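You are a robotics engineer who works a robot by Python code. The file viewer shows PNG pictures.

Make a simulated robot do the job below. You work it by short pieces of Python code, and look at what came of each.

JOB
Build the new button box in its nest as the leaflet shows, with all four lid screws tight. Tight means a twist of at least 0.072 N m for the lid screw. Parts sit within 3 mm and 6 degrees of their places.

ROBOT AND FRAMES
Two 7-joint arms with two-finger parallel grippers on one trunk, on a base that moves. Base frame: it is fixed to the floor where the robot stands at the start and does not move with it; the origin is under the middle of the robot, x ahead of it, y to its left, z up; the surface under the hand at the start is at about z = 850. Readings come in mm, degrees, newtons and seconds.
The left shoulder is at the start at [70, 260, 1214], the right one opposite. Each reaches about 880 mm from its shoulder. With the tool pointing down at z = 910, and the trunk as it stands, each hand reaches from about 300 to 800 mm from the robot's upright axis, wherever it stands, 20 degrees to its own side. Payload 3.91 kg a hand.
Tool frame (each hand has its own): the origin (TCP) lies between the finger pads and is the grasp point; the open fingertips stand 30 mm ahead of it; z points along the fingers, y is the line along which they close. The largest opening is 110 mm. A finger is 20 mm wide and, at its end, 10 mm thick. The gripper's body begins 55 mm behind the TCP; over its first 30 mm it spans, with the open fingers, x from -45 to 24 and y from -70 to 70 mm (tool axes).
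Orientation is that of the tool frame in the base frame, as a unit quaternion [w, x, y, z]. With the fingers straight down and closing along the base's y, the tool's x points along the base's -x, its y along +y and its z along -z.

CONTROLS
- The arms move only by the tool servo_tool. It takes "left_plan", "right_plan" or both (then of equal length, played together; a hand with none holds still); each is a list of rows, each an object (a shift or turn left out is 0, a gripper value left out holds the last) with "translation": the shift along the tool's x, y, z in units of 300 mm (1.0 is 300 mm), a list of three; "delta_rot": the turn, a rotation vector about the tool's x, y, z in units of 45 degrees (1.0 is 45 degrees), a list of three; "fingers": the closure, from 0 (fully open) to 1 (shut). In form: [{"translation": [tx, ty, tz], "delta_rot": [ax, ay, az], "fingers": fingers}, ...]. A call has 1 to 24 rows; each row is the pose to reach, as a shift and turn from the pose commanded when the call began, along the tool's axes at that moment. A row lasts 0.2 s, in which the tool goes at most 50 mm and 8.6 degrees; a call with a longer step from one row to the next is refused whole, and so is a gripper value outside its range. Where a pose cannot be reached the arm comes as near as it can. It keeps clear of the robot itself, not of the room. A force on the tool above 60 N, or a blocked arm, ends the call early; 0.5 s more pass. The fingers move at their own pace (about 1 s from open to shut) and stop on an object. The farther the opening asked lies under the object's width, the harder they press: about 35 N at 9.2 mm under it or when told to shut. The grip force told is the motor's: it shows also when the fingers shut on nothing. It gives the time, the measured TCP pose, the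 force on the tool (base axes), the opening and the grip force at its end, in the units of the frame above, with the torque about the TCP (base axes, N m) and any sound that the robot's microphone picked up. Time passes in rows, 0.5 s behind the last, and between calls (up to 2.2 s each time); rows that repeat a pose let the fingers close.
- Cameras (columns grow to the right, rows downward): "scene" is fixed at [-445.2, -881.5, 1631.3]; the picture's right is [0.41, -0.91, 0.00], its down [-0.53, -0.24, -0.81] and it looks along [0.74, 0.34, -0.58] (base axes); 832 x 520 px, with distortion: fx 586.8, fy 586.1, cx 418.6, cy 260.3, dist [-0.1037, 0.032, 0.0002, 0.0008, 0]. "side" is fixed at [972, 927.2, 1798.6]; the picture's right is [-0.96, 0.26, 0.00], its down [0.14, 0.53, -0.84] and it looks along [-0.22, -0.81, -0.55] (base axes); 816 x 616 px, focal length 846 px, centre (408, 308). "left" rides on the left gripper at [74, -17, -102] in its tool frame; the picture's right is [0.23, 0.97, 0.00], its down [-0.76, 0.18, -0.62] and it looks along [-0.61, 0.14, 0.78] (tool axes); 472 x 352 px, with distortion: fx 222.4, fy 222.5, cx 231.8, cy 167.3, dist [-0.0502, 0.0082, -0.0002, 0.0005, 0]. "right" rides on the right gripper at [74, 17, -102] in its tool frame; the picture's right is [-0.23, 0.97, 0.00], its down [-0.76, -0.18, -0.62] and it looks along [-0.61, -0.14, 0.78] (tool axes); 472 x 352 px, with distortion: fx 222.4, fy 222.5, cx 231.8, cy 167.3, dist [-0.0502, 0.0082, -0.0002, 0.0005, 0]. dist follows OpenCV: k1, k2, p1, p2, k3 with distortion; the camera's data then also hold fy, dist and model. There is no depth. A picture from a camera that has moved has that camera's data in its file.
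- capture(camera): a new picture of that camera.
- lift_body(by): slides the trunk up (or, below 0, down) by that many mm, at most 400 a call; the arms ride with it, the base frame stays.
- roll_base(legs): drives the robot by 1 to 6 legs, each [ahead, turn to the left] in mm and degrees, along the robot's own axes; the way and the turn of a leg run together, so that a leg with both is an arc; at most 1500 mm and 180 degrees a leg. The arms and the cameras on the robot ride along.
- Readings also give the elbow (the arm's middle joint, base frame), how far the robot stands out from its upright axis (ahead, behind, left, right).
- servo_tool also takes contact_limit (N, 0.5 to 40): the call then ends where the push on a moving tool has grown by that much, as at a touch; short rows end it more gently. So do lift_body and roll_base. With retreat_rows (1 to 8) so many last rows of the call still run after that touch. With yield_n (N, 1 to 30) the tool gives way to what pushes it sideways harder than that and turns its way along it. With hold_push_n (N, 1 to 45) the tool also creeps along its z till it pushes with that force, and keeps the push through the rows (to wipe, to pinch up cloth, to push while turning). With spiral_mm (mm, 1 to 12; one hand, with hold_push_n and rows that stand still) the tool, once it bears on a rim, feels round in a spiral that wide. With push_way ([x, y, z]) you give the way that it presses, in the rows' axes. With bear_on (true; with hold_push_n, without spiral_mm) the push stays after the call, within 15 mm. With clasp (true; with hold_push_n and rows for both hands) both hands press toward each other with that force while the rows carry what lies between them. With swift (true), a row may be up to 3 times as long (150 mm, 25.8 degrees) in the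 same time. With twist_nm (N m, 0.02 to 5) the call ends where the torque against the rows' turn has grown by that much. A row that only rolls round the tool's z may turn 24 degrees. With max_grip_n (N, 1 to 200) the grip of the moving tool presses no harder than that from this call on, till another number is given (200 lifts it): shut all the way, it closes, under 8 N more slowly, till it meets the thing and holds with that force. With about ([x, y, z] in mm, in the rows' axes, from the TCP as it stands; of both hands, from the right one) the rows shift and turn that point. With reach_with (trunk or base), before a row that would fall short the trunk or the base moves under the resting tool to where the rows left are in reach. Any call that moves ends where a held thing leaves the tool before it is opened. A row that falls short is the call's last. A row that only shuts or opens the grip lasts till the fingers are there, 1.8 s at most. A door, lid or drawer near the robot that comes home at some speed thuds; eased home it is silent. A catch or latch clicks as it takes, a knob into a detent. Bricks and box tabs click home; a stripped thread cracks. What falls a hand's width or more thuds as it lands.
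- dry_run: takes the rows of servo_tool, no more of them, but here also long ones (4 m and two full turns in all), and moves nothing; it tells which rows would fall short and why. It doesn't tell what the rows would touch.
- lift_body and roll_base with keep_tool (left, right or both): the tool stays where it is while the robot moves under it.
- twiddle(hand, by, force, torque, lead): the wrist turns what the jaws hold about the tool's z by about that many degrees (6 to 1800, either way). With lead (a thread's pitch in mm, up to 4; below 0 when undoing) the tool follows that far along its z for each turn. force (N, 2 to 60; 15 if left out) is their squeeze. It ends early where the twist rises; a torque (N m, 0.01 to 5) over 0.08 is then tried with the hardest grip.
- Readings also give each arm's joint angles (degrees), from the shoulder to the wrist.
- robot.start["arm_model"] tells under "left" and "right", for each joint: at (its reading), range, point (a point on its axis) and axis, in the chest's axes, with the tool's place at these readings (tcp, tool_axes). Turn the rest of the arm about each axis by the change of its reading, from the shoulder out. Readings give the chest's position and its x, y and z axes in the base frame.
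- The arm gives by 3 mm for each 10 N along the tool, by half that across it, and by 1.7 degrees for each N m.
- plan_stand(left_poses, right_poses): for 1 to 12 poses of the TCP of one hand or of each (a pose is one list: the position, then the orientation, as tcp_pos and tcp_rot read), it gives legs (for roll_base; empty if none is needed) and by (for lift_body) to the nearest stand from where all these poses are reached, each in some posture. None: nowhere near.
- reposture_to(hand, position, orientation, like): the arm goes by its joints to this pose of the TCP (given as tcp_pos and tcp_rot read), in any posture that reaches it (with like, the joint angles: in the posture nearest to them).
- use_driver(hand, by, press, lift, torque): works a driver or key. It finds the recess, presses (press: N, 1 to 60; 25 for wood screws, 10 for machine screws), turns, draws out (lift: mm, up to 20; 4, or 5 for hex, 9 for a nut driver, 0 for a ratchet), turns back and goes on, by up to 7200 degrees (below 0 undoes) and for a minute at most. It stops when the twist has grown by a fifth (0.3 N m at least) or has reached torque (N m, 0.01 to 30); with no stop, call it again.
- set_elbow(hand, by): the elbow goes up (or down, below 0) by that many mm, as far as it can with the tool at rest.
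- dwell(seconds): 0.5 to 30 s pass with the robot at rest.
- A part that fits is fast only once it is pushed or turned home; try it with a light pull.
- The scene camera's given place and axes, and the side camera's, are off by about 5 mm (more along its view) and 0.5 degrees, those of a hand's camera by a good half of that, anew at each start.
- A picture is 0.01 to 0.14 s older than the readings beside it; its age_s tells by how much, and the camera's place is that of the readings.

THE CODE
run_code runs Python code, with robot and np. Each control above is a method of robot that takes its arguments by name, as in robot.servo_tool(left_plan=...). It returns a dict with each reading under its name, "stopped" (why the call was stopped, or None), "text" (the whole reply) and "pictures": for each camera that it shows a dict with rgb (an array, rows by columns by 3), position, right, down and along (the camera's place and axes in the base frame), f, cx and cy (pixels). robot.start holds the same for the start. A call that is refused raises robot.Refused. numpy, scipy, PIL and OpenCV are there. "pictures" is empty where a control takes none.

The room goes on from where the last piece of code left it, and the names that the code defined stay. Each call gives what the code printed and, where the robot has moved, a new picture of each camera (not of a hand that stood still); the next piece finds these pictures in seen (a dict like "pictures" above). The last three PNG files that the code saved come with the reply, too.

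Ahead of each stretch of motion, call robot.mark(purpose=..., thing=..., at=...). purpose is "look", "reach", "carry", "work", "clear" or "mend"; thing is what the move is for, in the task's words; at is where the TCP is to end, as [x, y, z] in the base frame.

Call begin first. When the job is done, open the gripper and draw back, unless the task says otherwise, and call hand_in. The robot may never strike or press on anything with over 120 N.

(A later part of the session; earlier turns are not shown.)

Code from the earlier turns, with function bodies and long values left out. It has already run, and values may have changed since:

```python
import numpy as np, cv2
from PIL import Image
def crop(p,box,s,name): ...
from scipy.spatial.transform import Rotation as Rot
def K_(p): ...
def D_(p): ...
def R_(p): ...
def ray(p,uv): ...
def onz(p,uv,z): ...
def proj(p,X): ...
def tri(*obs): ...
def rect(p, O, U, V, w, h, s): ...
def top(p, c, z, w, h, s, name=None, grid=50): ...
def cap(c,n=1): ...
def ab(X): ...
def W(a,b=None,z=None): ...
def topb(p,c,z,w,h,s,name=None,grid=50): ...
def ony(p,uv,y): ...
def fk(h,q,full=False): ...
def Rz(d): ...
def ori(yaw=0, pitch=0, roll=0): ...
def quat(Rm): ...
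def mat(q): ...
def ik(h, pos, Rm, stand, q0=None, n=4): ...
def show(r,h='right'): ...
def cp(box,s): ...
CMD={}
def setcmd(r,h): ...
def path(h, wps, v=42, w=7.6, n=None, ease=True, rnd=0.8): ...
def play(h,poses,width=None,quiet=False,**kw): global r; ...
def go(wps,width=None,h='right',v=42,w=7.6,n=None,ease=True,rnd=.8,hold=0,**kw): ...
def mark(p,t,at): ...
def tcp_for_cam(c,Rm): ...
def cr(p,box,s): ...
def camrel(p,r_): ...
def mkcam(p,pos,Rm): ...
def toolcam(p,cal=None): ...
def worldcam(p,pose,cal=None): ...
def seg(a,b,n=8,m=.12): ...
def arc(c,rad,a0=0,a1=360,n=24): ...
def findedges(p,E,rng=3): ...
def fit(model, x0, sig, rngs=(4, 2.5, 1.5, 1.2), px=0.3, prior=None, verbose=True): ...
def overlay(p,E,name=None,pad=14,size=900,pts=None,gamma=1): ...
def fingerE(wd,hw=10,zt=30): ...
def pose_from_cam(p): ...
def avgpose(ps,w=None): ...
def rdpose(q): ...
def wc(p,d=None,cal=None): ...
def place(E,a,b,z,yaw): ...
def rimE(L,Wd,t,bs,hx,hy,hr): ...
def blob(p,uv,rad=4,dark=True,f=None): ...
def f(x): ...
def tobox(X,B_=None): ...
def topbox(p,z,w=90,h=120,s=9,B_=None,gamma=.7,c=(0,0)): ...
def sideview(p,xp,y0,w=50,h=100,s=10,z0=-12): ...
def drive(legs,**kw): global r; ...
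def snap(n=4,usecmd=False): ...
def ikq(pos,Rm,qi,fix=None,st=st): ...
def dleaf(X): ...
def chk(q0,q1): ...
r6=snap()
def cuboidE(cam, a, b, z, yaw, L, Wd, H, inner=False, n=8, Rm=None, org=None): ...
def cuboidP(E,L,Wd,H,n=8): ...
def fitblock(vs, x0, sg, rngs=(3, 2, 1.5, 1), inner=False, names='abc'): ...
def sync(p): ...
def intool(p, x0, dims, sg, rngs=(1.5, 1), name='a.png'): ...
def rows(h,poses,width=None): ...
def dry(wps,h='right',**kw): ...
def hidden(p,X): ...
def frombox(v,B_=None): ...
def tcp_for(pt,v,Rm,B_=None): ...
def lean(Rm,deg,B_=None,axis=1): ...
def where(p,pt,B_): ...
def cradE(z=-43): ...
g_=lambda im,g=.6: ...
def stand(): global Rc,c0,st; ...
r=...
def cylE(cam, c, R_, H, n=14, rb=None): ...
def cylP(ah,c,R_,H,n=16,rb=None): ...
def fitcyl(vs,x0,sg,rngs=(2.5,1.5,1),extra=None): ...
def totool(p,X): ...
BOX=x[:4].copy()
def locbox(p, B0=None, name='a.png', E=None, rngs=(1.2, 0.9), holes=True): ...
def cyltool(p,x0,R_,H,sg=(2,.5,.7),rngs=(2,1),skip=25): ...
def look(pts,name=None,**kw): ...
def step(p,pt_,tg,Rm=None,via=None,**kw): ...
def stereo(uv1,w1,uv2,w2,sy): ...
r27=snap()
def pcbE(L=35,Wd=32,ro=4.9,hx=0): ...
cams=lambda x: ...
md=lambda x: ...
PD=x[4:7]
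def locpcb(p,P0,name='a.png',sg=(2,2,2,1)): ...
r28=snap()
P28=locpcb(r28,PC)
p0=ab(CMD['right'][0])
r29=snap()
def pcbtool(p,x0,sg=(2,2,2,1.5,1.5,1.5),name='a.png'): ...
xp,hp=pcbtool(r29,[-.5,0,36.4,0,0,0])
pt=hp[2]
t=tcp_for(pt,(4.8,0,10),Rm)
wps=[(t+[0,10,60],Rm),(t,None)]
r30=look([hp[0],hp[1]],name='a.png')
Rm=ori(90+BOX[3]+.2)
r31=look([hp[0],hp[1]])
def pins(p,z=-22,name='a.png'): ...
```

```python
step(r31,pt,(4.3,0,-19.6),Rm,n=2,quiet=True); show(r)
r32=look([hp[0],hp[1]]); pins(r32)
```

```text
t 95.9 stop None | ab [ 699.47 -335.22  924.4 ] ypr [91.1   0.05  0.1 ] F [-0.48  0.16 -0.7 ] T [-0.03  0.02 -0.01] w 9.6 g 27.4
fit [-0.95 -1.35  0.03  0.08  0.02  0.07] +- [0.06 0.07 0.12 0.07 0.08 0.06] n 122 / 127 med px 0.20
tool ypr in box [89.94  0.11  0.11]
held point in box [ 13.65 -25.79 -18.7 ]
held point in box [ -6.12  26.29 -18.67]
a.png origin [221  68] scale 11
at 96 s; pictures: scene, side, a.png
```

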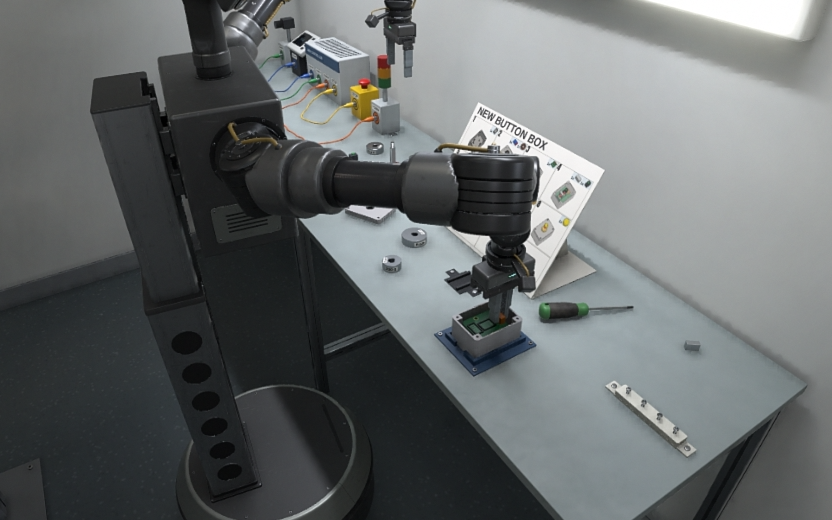

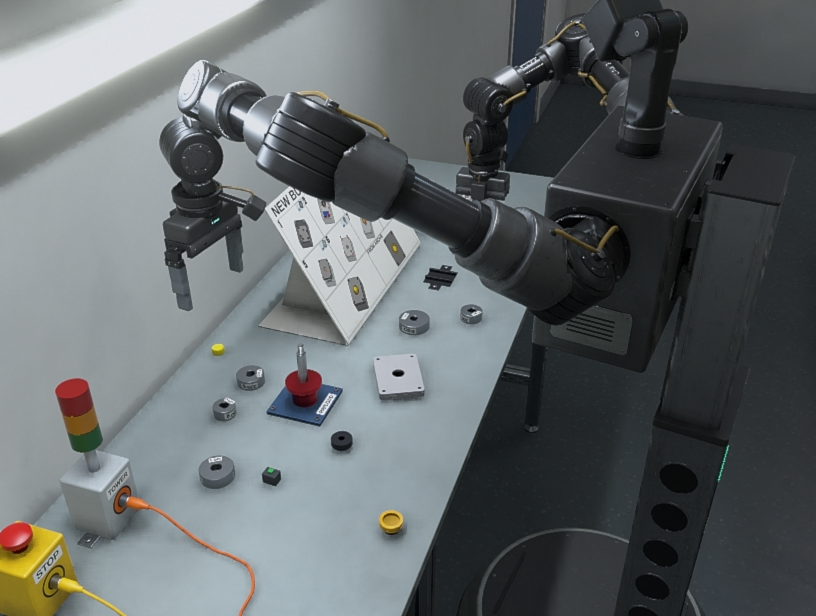

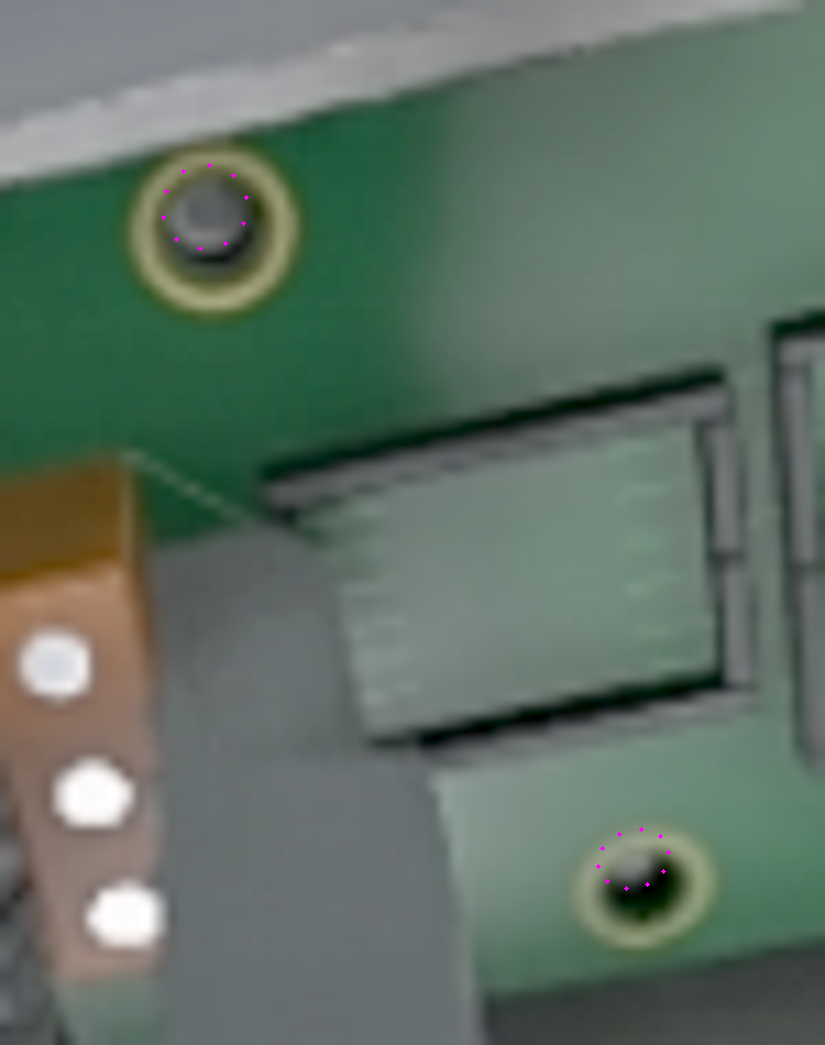

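```python
step(r32,pt,(3.6,.1,-30.5),via=[(3.6,.15,-20)],v=1.5,ease=False,contact_limit=3.5,quiet=True); show(r)
r33=look([hp[0],hp[1]]); pins(r33)
```

```text
t 98.2 stop stopped in row 8 (right hand): the force on the tool changed by as much as was asked; the commanded pose now lies on the row's line, as far along as the tool got | ab [ 699.03 -335.29  914.3 ] ypr [91.1   0.11  0.2 ] F [-1.17 -0.94  0.5 ] T [0.03 0.02 0.  ] w 9.6 g 27.3
fit [ 0.2  -1.45  0.33  0.02 -0.    0.3 ] +- [0.06 0.07 0.12 0.07 0.08 0.06] n 98 / 103 med px 0.20
tool ypr in box [90.11  0.11  0.14]
held point in box [ 13.8  -25.89 -28.45]
held point in box [ -6.13  26.13 -28.4 ]
a.png origin [221  73] scale 11
at 98 s; pictures: scene, right, side, a.png
```

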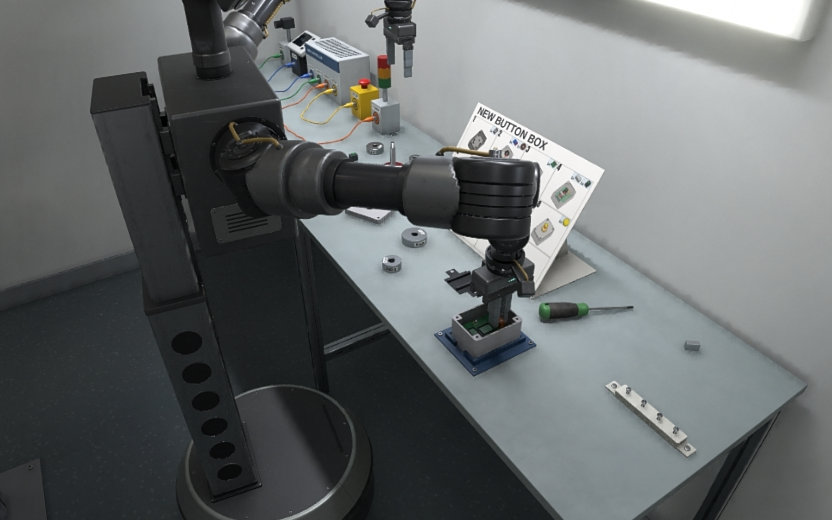

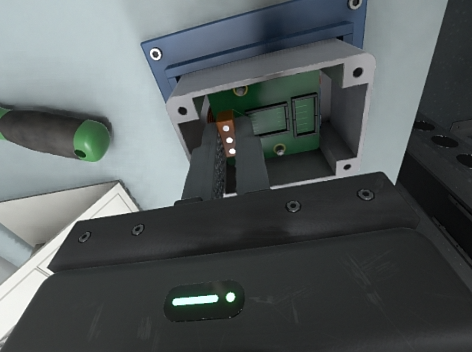

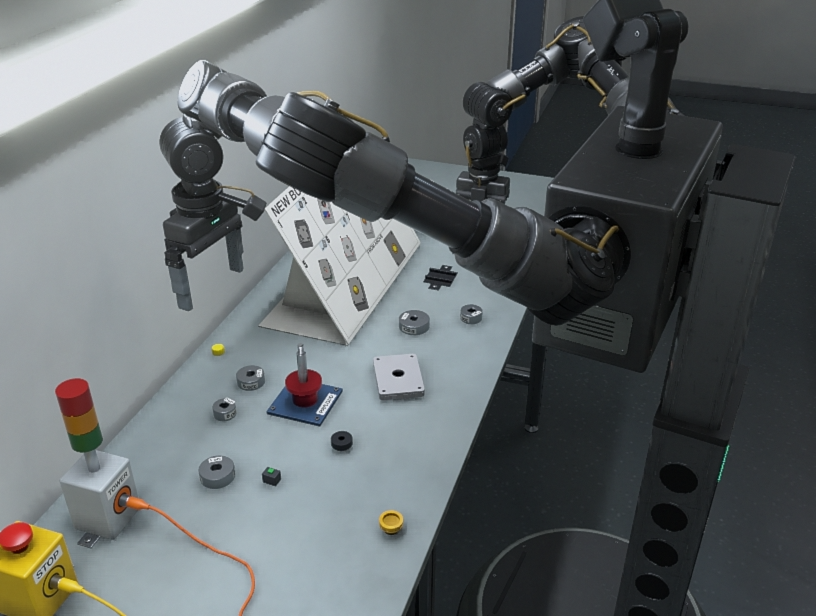

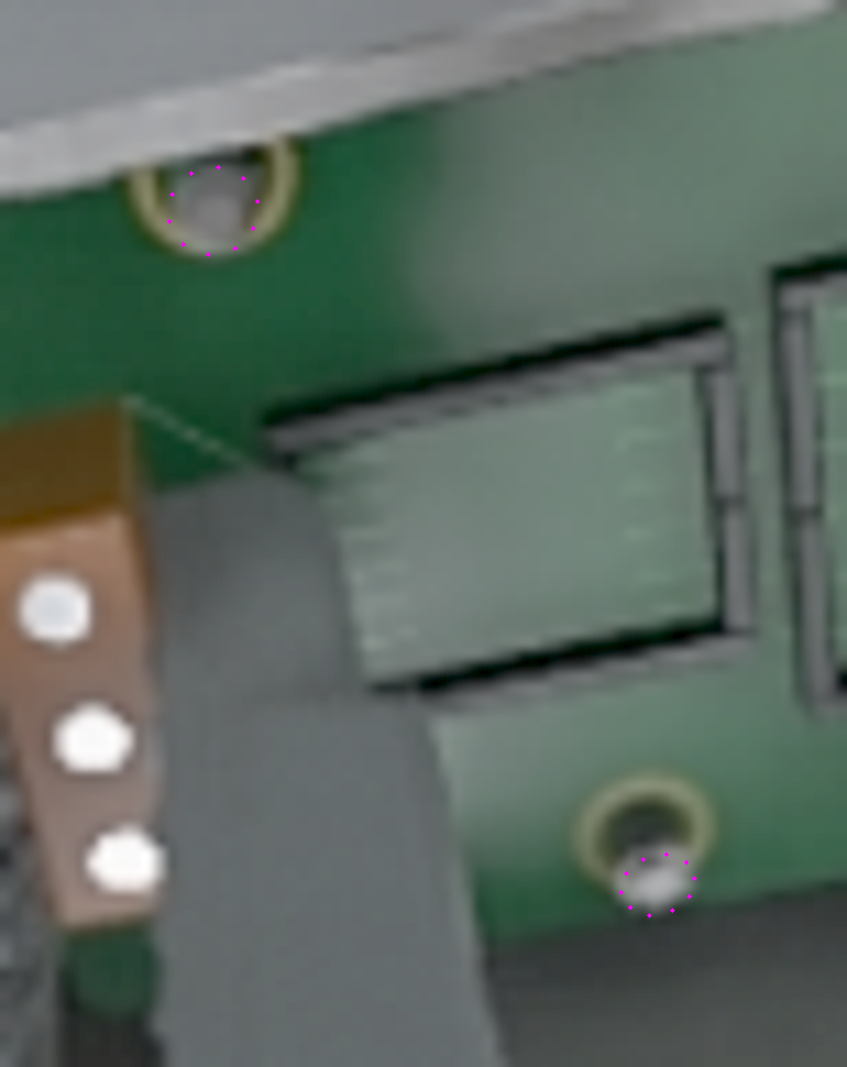

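```python
def rel(d,n=2,hold=0,**kw):
    p0=ab(CMD['right'][0]); return go([(p0+np.array(d,float),None)],n=n,ease=False,hold=hold,**kw)
sync(r33); rel((0,0,-3.5),n=3,hold=2)
r34=look([hp[0],hp[1]]); pins(r34)
```

```text
t 99.3 stop None | ab [ 699.06 -335.15  914.2 ] ypr [91.36 -0.05  0.16] F [ 1.2  -1.72  8.1 ] T [0.09 0.21 0.07] w 9.6 g 27.3
   read-cmd [0.23 1.91 2.79] q [108.1, 53.6, -126.2, 115.4, -66.3, 0.7, 50.4]
    left_mean force : [-0.27, 0.03, 0.16]
    right_mean force : [-0.6, -1.57, 7.98]
    right joints allow a turn about the tool's z of : [120.0, -220.0]
fit [ 0.22 -1.42  0.32  0.01 -0.    0.24] +- [0.06 0.07 0.12 0.07 0.08 0.06] n 98 / 103 med px 0.11
tool ypr in box [90.23 -0.06  0.07]
held point in box [ 13.97 -25.85 -28.48]
held point in box [ -6.08  26.13 -28.61]
a.png origin [222  73] scale 11
at 99 s; pictures: scene, side, a.png
```

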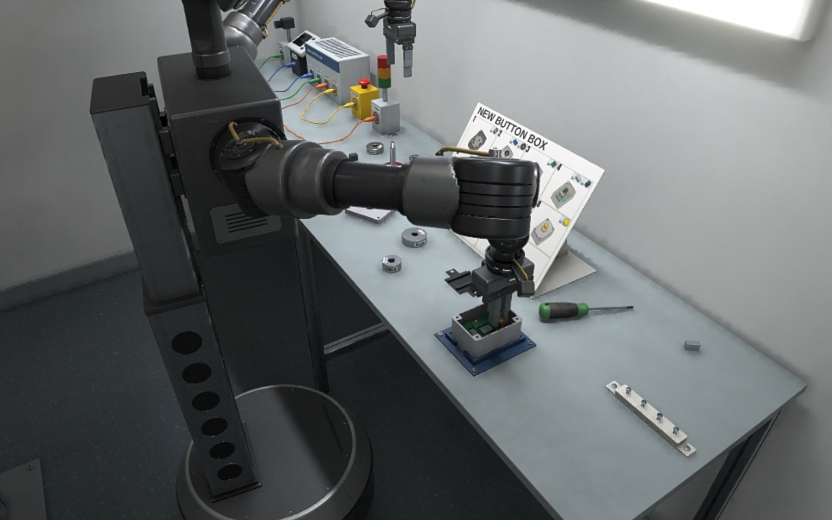

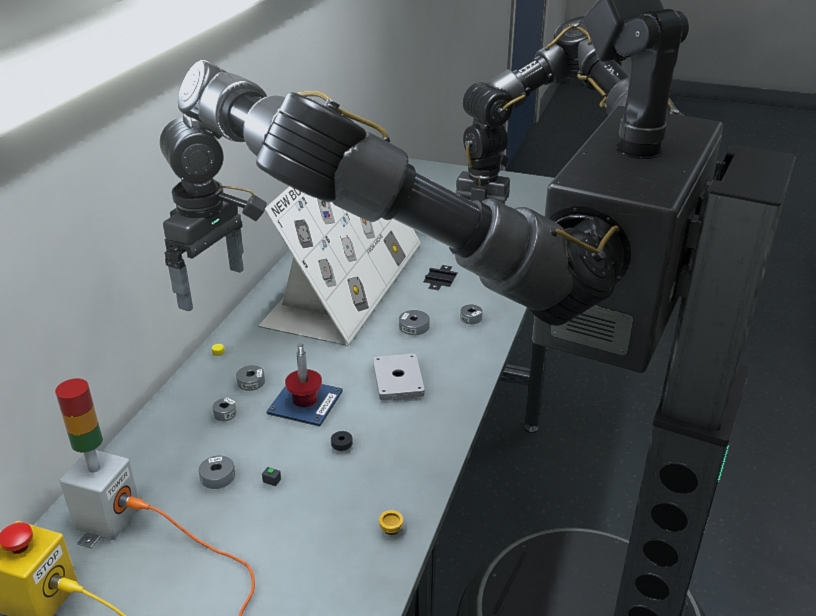

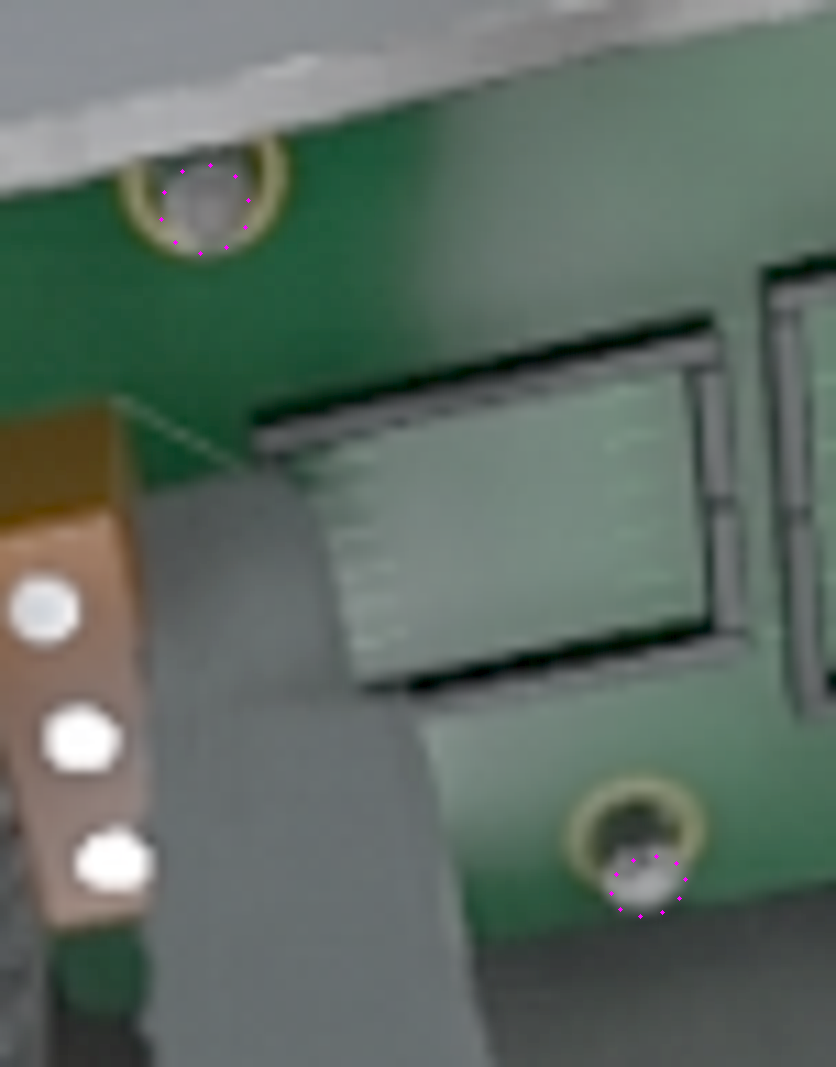

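```python
mark('work','circuit board',(699,-337,916))
rel((0,0,5.5),n=3,hold=2)
r35=look([hp[0],hp[1]]); pins(r35)
```

```text
t 100.4 stop None | ab [ 699.06 -336.37  914.8 ] ypr [91.31 -0.21 -0.15] F [-0.14  0.02  0.3 ] T [ 0.    0.01 -0.01] w 9.6 g 27.4
   read-cmd [ 0.23  0.69 -2.11] q [108.3, 53.8, -126.1, 115.9, -66.5, 0.4, 50.8]
    left_mean force : [0.11, 0.05, -0.25]
    right_mean force : [-0.19, 0.09, -0.08]
    right joints allow a turn about the tool's z of : [120.0, -220.0]
fit [-0.43 -0.67  0.14  0.03  0.01  0.18] +- [0.06 0.07 0.12 0.07 0.08 0.06] n 99 / 103 med px 0.19
tool ypr in box [90.17 -0.16 -0.19]
held point in box [ 14.04 -25.86 -27.6 ]
held point in box [ -5.95  26.14 -27.91]
a.png origin [222  73] scale 11
at 100 s; pictures: scene, side, a.png
```

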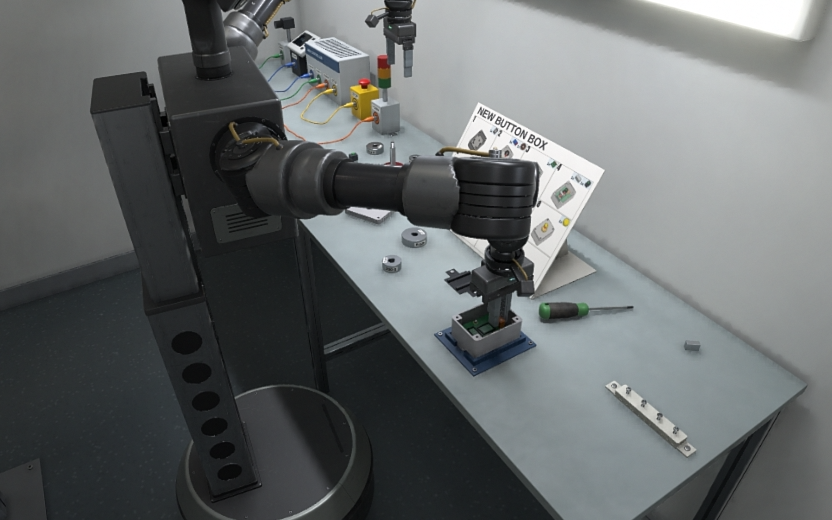

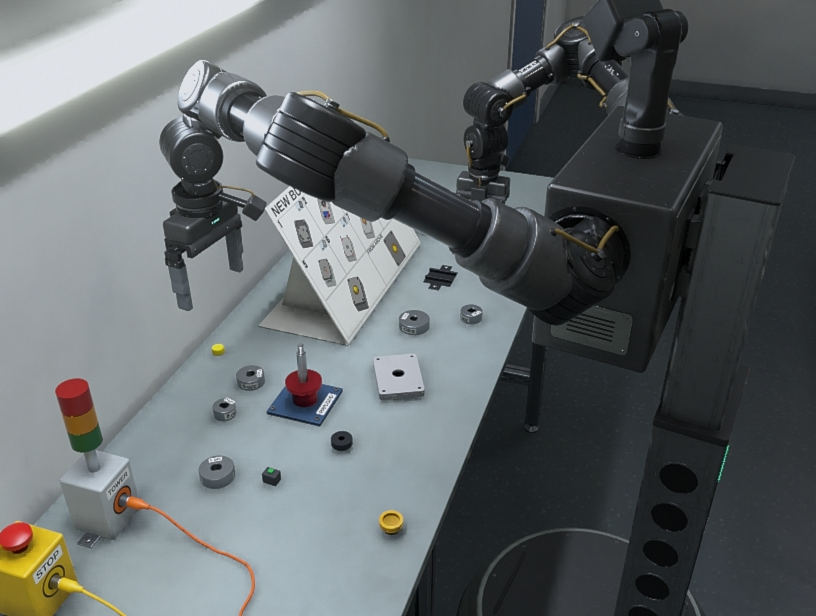

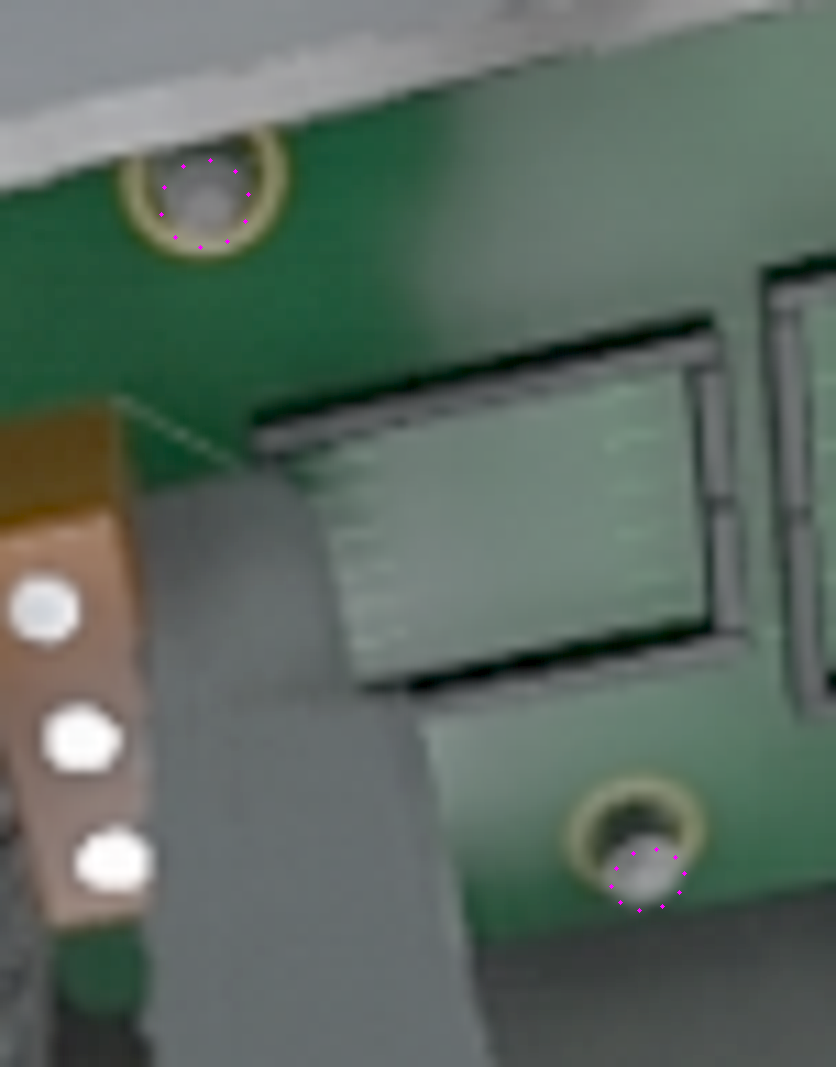

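```python
rel((0,0,-8),n=4,hold=2)
r36=look([hp[0],hp[1]]); pcbtool(r36,xp,name=None)
rel((0,0,8.5),n=4,hold=2)
r37=look([hp[0],hp[1]]); pins(r37)
```

```text
t 101.7 stop None | ab [ 698.35 -335.89  913.6 ] ypr [91.36 -0.2   0.11] F [ 2.9 -3.1 17.3] T [0.02 0.32 0.05] w 9.6 g 27.8
   read-cmd [-0.48  1.17  4.69] q [107.9, 53.6, -126.0, 115.3, -66.5, 0.6, 50.4]
    left_mean force : [-0.46, -0.01, 0.19]
    right_mean force : [0.18, -3.28, 17.07]
    right joints allow a turn about the tool's z of : [120.0, -220.0]
fit [-0.16 -0.75  0.55  0.03  0.01  0.18] +- [0.06 0.07 0.12 0.07 0.08 0.06] n 94 / 101 med px 0.19
tool ypr in box [90.21 -0.21  0.03]
held point in box [ 14.2  -25.83 -28.61]
held point in box [ -5.82  26.16 -28.89]
numpy/_core/fromnumeric.py:3860: RuntimeWarning: Mean of empty slice.
  return _methods._mean(a, axis=axis, dtype=dtype,
numpy/_core/_methods.py:144: RuntimeWarning: invalid value encountered in scalar divide
  ret = ret.dtype.type(ret / rcount)
fit [-0.08 -0.35 35.89  0.69 -0.15  0.19] +- [2.  2.  2.  1.5 1.5 1.5] n 0 / 0 med px nan
t 103.0 stop None | ab [ 698.94 -334.98  914.5 ] ypr [91.21 -0.21 -0.15] F [-0.29 -0.81 -0.9 ] T [0.06 0.   0.01] w 9.6 g 27.7
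   read-cmd [ 0.11  2.07 -2.91] q [108.1, 53.9, -125.7, 116.0, -66.7, 0.3, 50.9]
    left_mean force : [0.48, 0.44, 0.17]
    right_mean force : [-0.11, -0.04, 0.12]
    right joints allow a turn about the tool's z of : [120.0, -220.0]
fit [-0.42 -1.66  0.9   0.02  0.01  0.25] +- [0.06 0.07 0.12 0.07 0.08 0.06] n 103 / 105 med px 0.20
tool ypr in box [90.16 -0.22 -0.16]
held point in box [ 13.72 -25.6  -27.43]
held point in box [ -6.25  26.41 -27.79]
a.png origin [221  72] scale 11
at 103 s; pictures: scene, side, a.png
```

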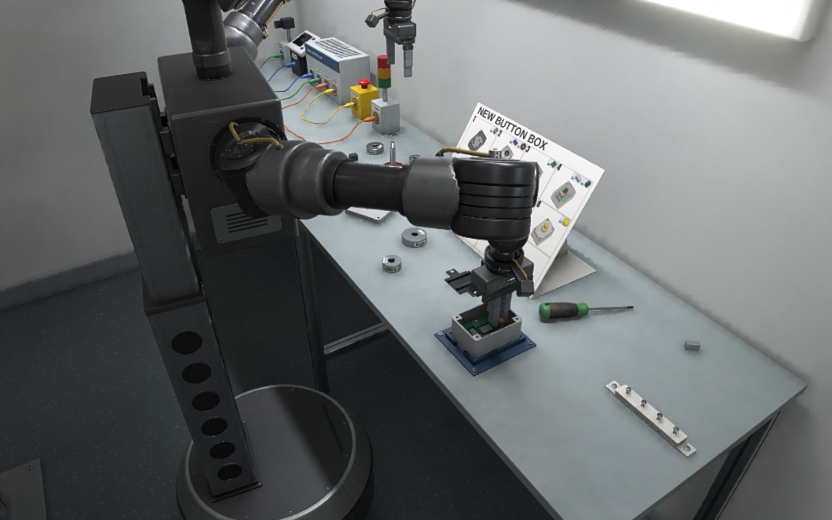

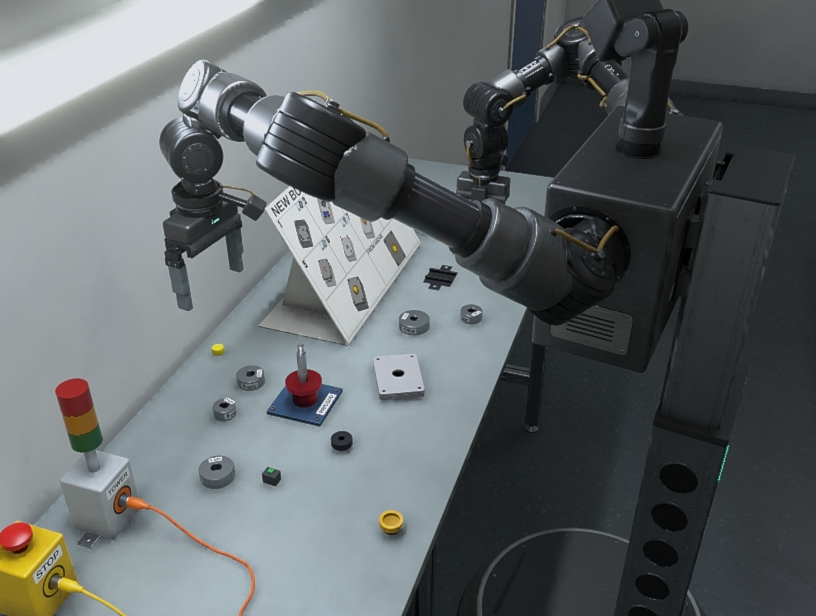

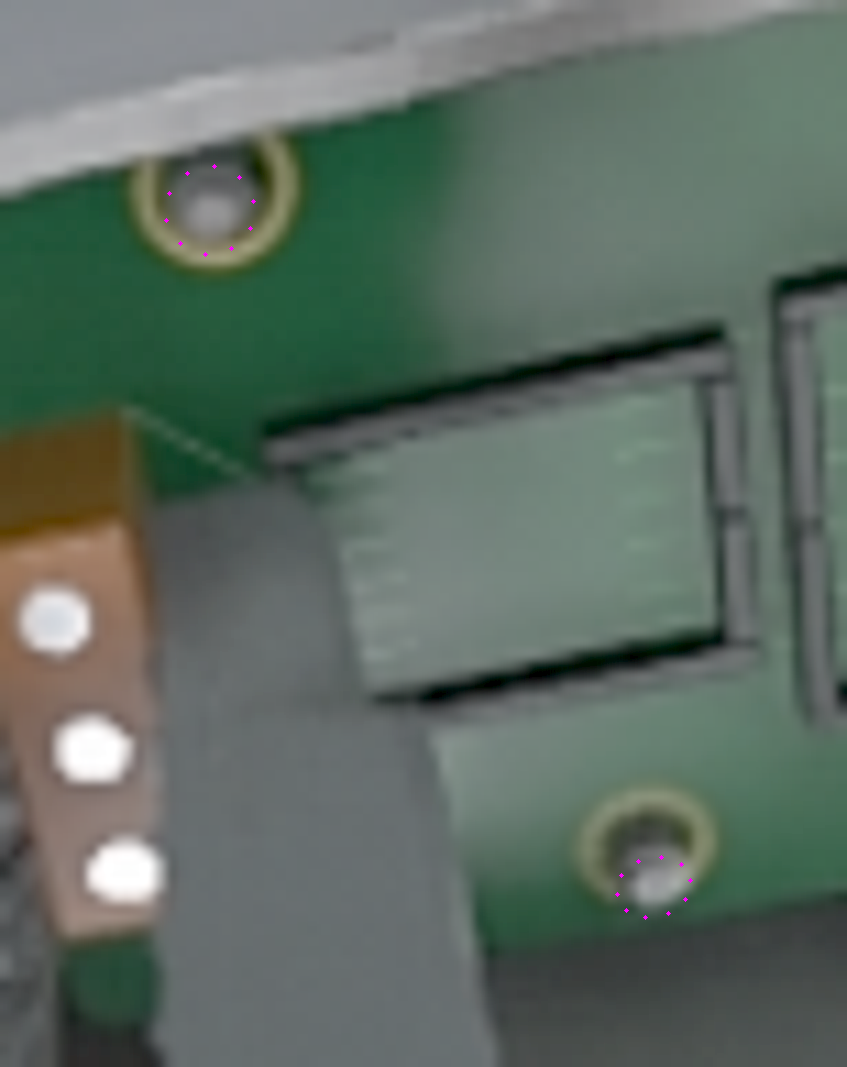

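```python
mark('clear','circuit board',(700,-325,1000))
p0=ab(CMD['right'][0]); Rm=CMD['right'][1]
ps=[(W(p0+[0,0,d]),Rm) for d in (-2.8,-2.8,-2.8,-2.8,-2.8)]
play('right',ps,[None,None,22,22,22])
assert r['right_gripper_width']>18
go([(p0+[0,0,35],None),(p0+[-5,12,75],ori(80))],v=25,quiet=True)
HELD=None; r38=look([])
def pcbinbox(p,name='a.png'):
    f=lambda x,E:place(E@Rot.from_rotvec(np.radians(x[3:])).as_matrix().T+x[:3],*BOX)
    x0=np.array([0,0,-28.4,0,0,0]); E=np.vstack([pcbE(*PD)[32:]]+[arc((27.5,y,16.4),2.3,n=8) for y in (-9,0,9)]+[sockE()]); X=f(x0,E)[:,0]; E=E[~hidden(p,X)&inview(p,X)]
    x=fit(lambda x:[(wc(p),f(x,E))],x0,[.5,.5,1,3,3,1],rngs=(1.5,1,.8)); overlay(wc(p),f(x,E),name,gamma=.7,size=1000); return x
def inview(p,X):
    o=tobox(wc(p)['position']); Xb=np.array([tobox(v) for v in X]); t=-Xb[:,2]/(o[2]-Xb[:,2]); q=np.abs(Xb+(o-Xb)*t[:,None])
    return (Xb[:,2]>0)|((q[:,0]<50.5)&(q[:,1]<35.8)&~((q[:,0]>38)&(q[:,1]>23.3)))
def frameE(cx,cy,hx,hy,z,n=6): return np.vstack([seg((cx+s*hx,cy-hy,z),(cx+s*hx,cy+hy,z),n) for s in (1,-1)]+[seg((cx-hx,cy+s*hy,z),(cx+hx,cy+s*hy,z),n) for s in (1,-1)])
def sockE(): return np.vstack([frameE(0,0,14.2,11.2,3.3)[:18],frameE(-25.5,2,8.3,15.3,3.3)[12:18]])
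pcbinbox(r38)
```

```text
t 104.3 stop None | ab [ 699.24 -335.75  913.9 ] ypr [91.21 -0.16 -0.05] F [-0.99  0.89  1.8 ] T [-0.02  0.03  0.01] w 21.9 g 0.0
   read-cmd [ 0.41  1.3  -0.71] q [107.9, 53.8, -125.7, 115.8, -66.6, 0.3, 50.7]
    left_mean force : [0.07, -0.04, 0.28]
    right_mean force : [0.4, 0.0, 1.92]
    right joints allow a turn about the tool's z of : [120.0, -220.0]
fit [ 0.07 -0.59 -0.14  0.04 -0.01 -0.03] +- [0.14 0.13 0.17 0.08 0.08 0.06] n 151 / 151 med px 0.10
tool ypr in box [78.71 -0.05 -0.51]
fit [ -0.09   0.07 -28.58  -0.11  -0.34  -0.4 ] +- [0.07 0.15 0.42 0.34 0.49 0.17] n 69 / 70 med px 0.19
a.png origin [183   4] scale 8
at 106 s; pictures: scene, right, side, a.png
```

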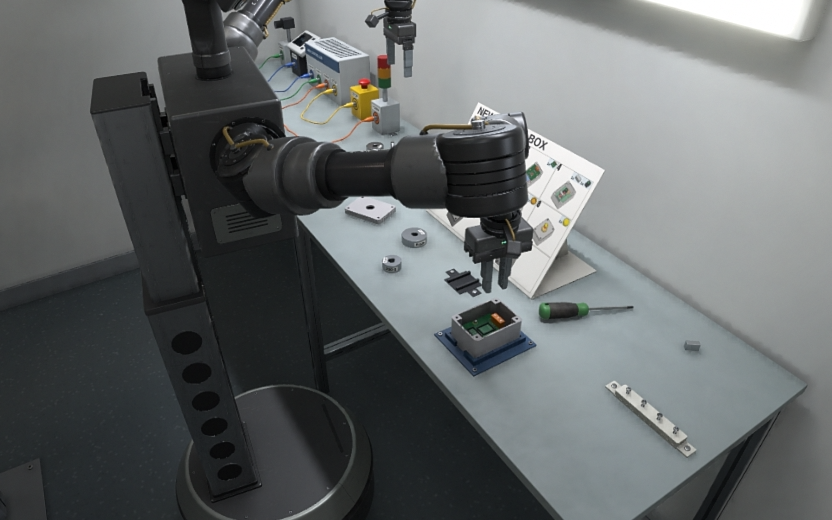

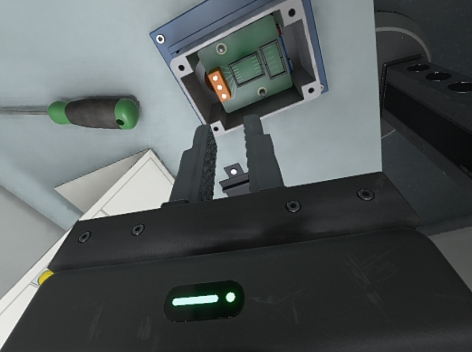

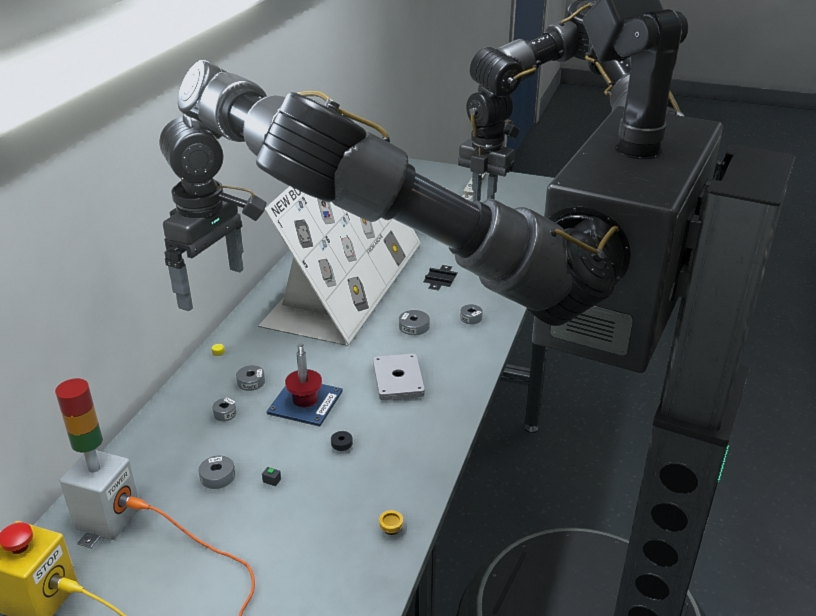

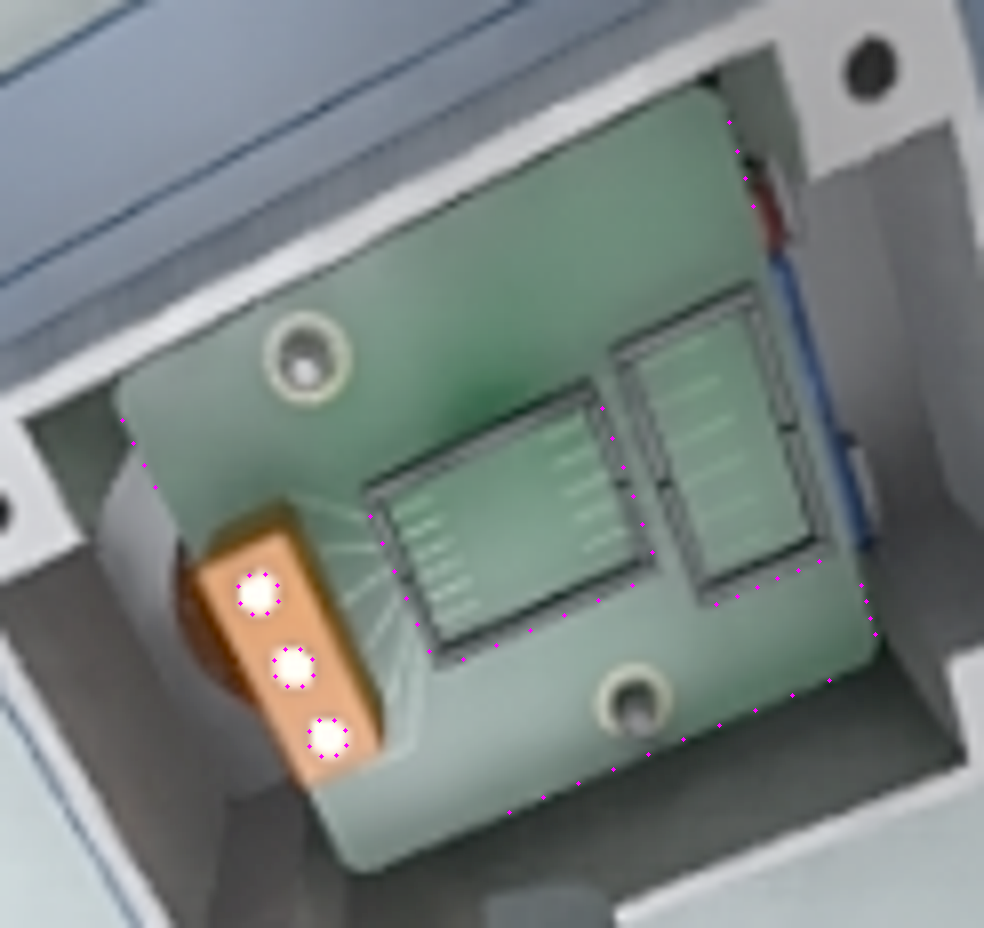

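```python
Image.fromarray(np.hstack([topb(wc(p),(790,497),864,50,50,10,None,10) for p in (r6,r27,r28)])).save('b.png')
Image.fromarray(np.hstack([topbox(wc(p),-25.2,50,64,14,c=(-8,0)) for p in (r38,)]+[topbox(wc(r28),3.3,50,64,14,P28,c=(-8,0))])).save('c.png')
```

```text
at 106 s; pictures: b.png, c.png
```

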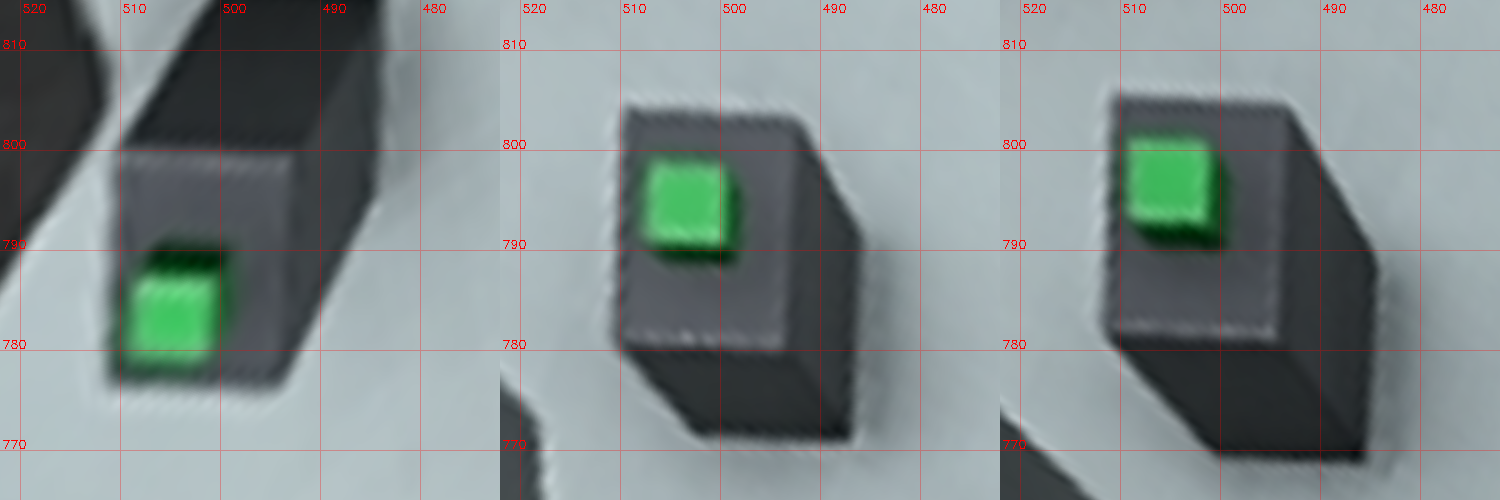

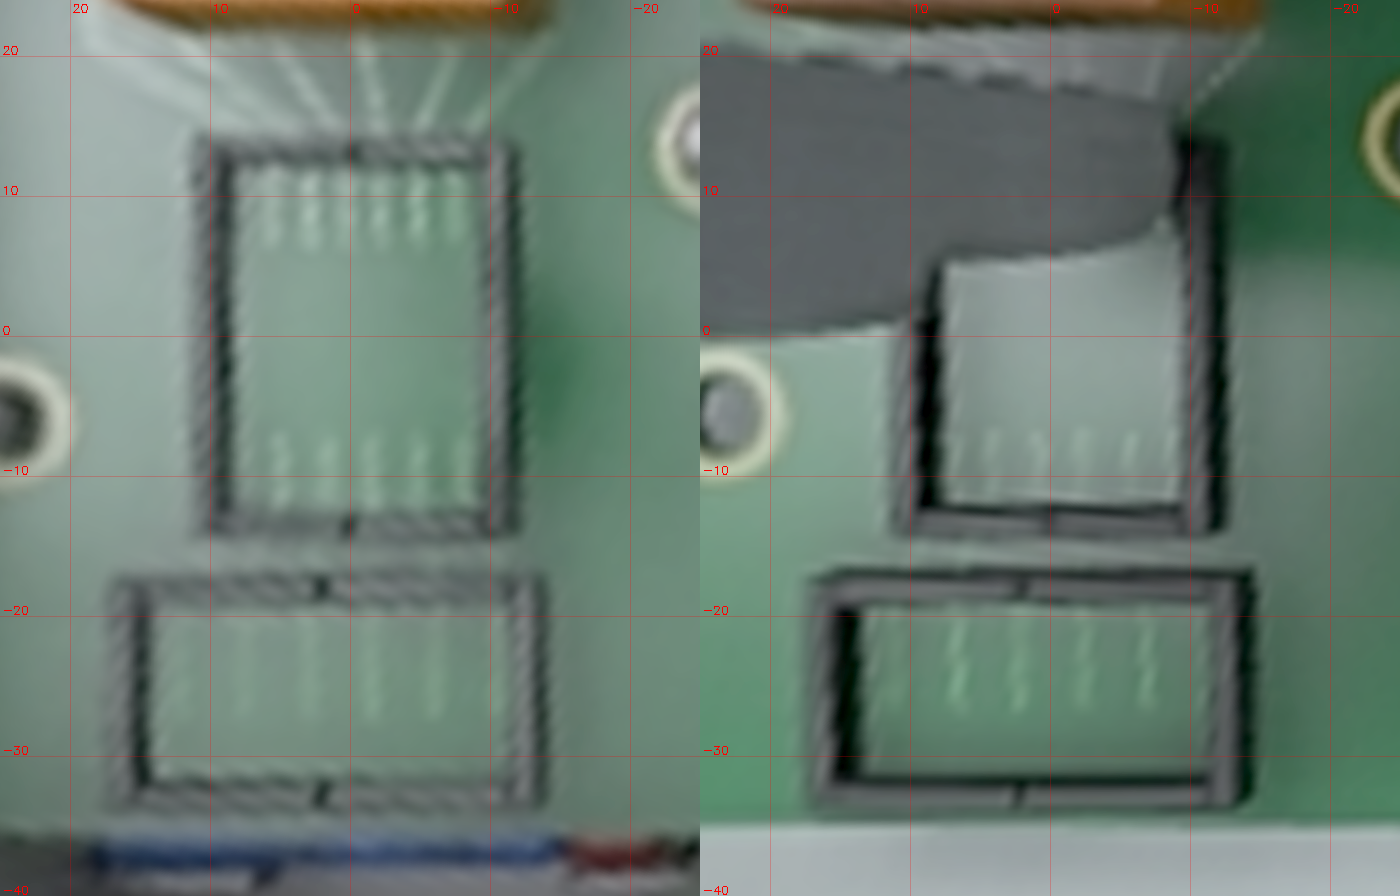

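```python
SW=fitblock([r6,r28,r27],[789.5,499.5,849,-3,23.5,17.5,19],[3,3,1,3,1,1,3],rngs=(3,2,1.5,1))
mark('reach','switch',(SW[0],SW[1],890))
wps=[((735,-250,1060),ori(95)),((783,-95,1065),ori(116))]
assert dry(wps); go(wps,width=34,quiet=True)
drive([[0,60]])
wps=[((SW[0],SW[1],985),ori(180+SW[3])),((SW[0],SW[1],925),None)]
assert dry(wps+[((SW[0],SW[1],888),None)]); go(wps,v=35)
r39=snap(); SW=fitblock([r6,r28,r27,r39],SW,[3,3,2,3,1,1,3],rngs=(3,2,1.5,1))
```

```text
fit [790.38 500.36 848.39  -2.57  23.04  17.25  18.38  -0.39  -0.21   0.01   0.     0.01   0.01  -0.15  -0.19  -0.38  -0.     0.01   0.  ] +- [0.34 0.24 0.57 0.38 0.17 0.12 0.2  0.79 0.46 0.63 0.1  0.1  0.1  0.36 0.29 0.48 0.1  0.1  0.1 ] n 108 / 108 med px 0.02
every row is in reach
t 111.2 stop None | ab [ 701.16  430.53 1061.  ] ypr [177.19  -0.22  -0.07] F [-0.3  -0.09  0.2 ] T [0.04 0.01 0.01] w 33.9 g 0.1
   chest [ 301.41  101.3  1215.3 ] heading 54.61 left [ 314.25  783.3  1157.4 ]
every row is in reach
t 113.1 stop None | ab [790.88 500.8  927.3 ] ypr [177.19  -0.18  -0.18] F [0.55 0.26 0.8 ] T [-0.01 -0.01  0.  ] w 33.9 g 0.0
   read-cmd [0.51 0.44 2.3 ] q [104.0, 11.4, -126.7, 76.6, -59.6, 20.8, 33.7]
    right joints allow a turn about the tool's z of : [150.0, -210.0]
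fit [790.47 499.73 848.81  -2.78  23.06  17.12  18.42  -0.54  -0.62   0.15  -0.     0.03   0.02   0.07  -0.69  -0.11  -0.     0.    -0.01   0.16  -0.54   0.31
  -0.01  -0.01  -0.01] +- [0.26 0.11 0.62 0.32 0.15 0.1  0.2  0.6  0.48 0.61 0.1  0.1  0.1  0.58 0.31 0.53 0.1  0.1  0.1  0.58 0.32 0.59 0.1  0.1  0.1 ] n 144 / 144 med px 0.09
at 113 s; pictures: scene, right, left, side
```

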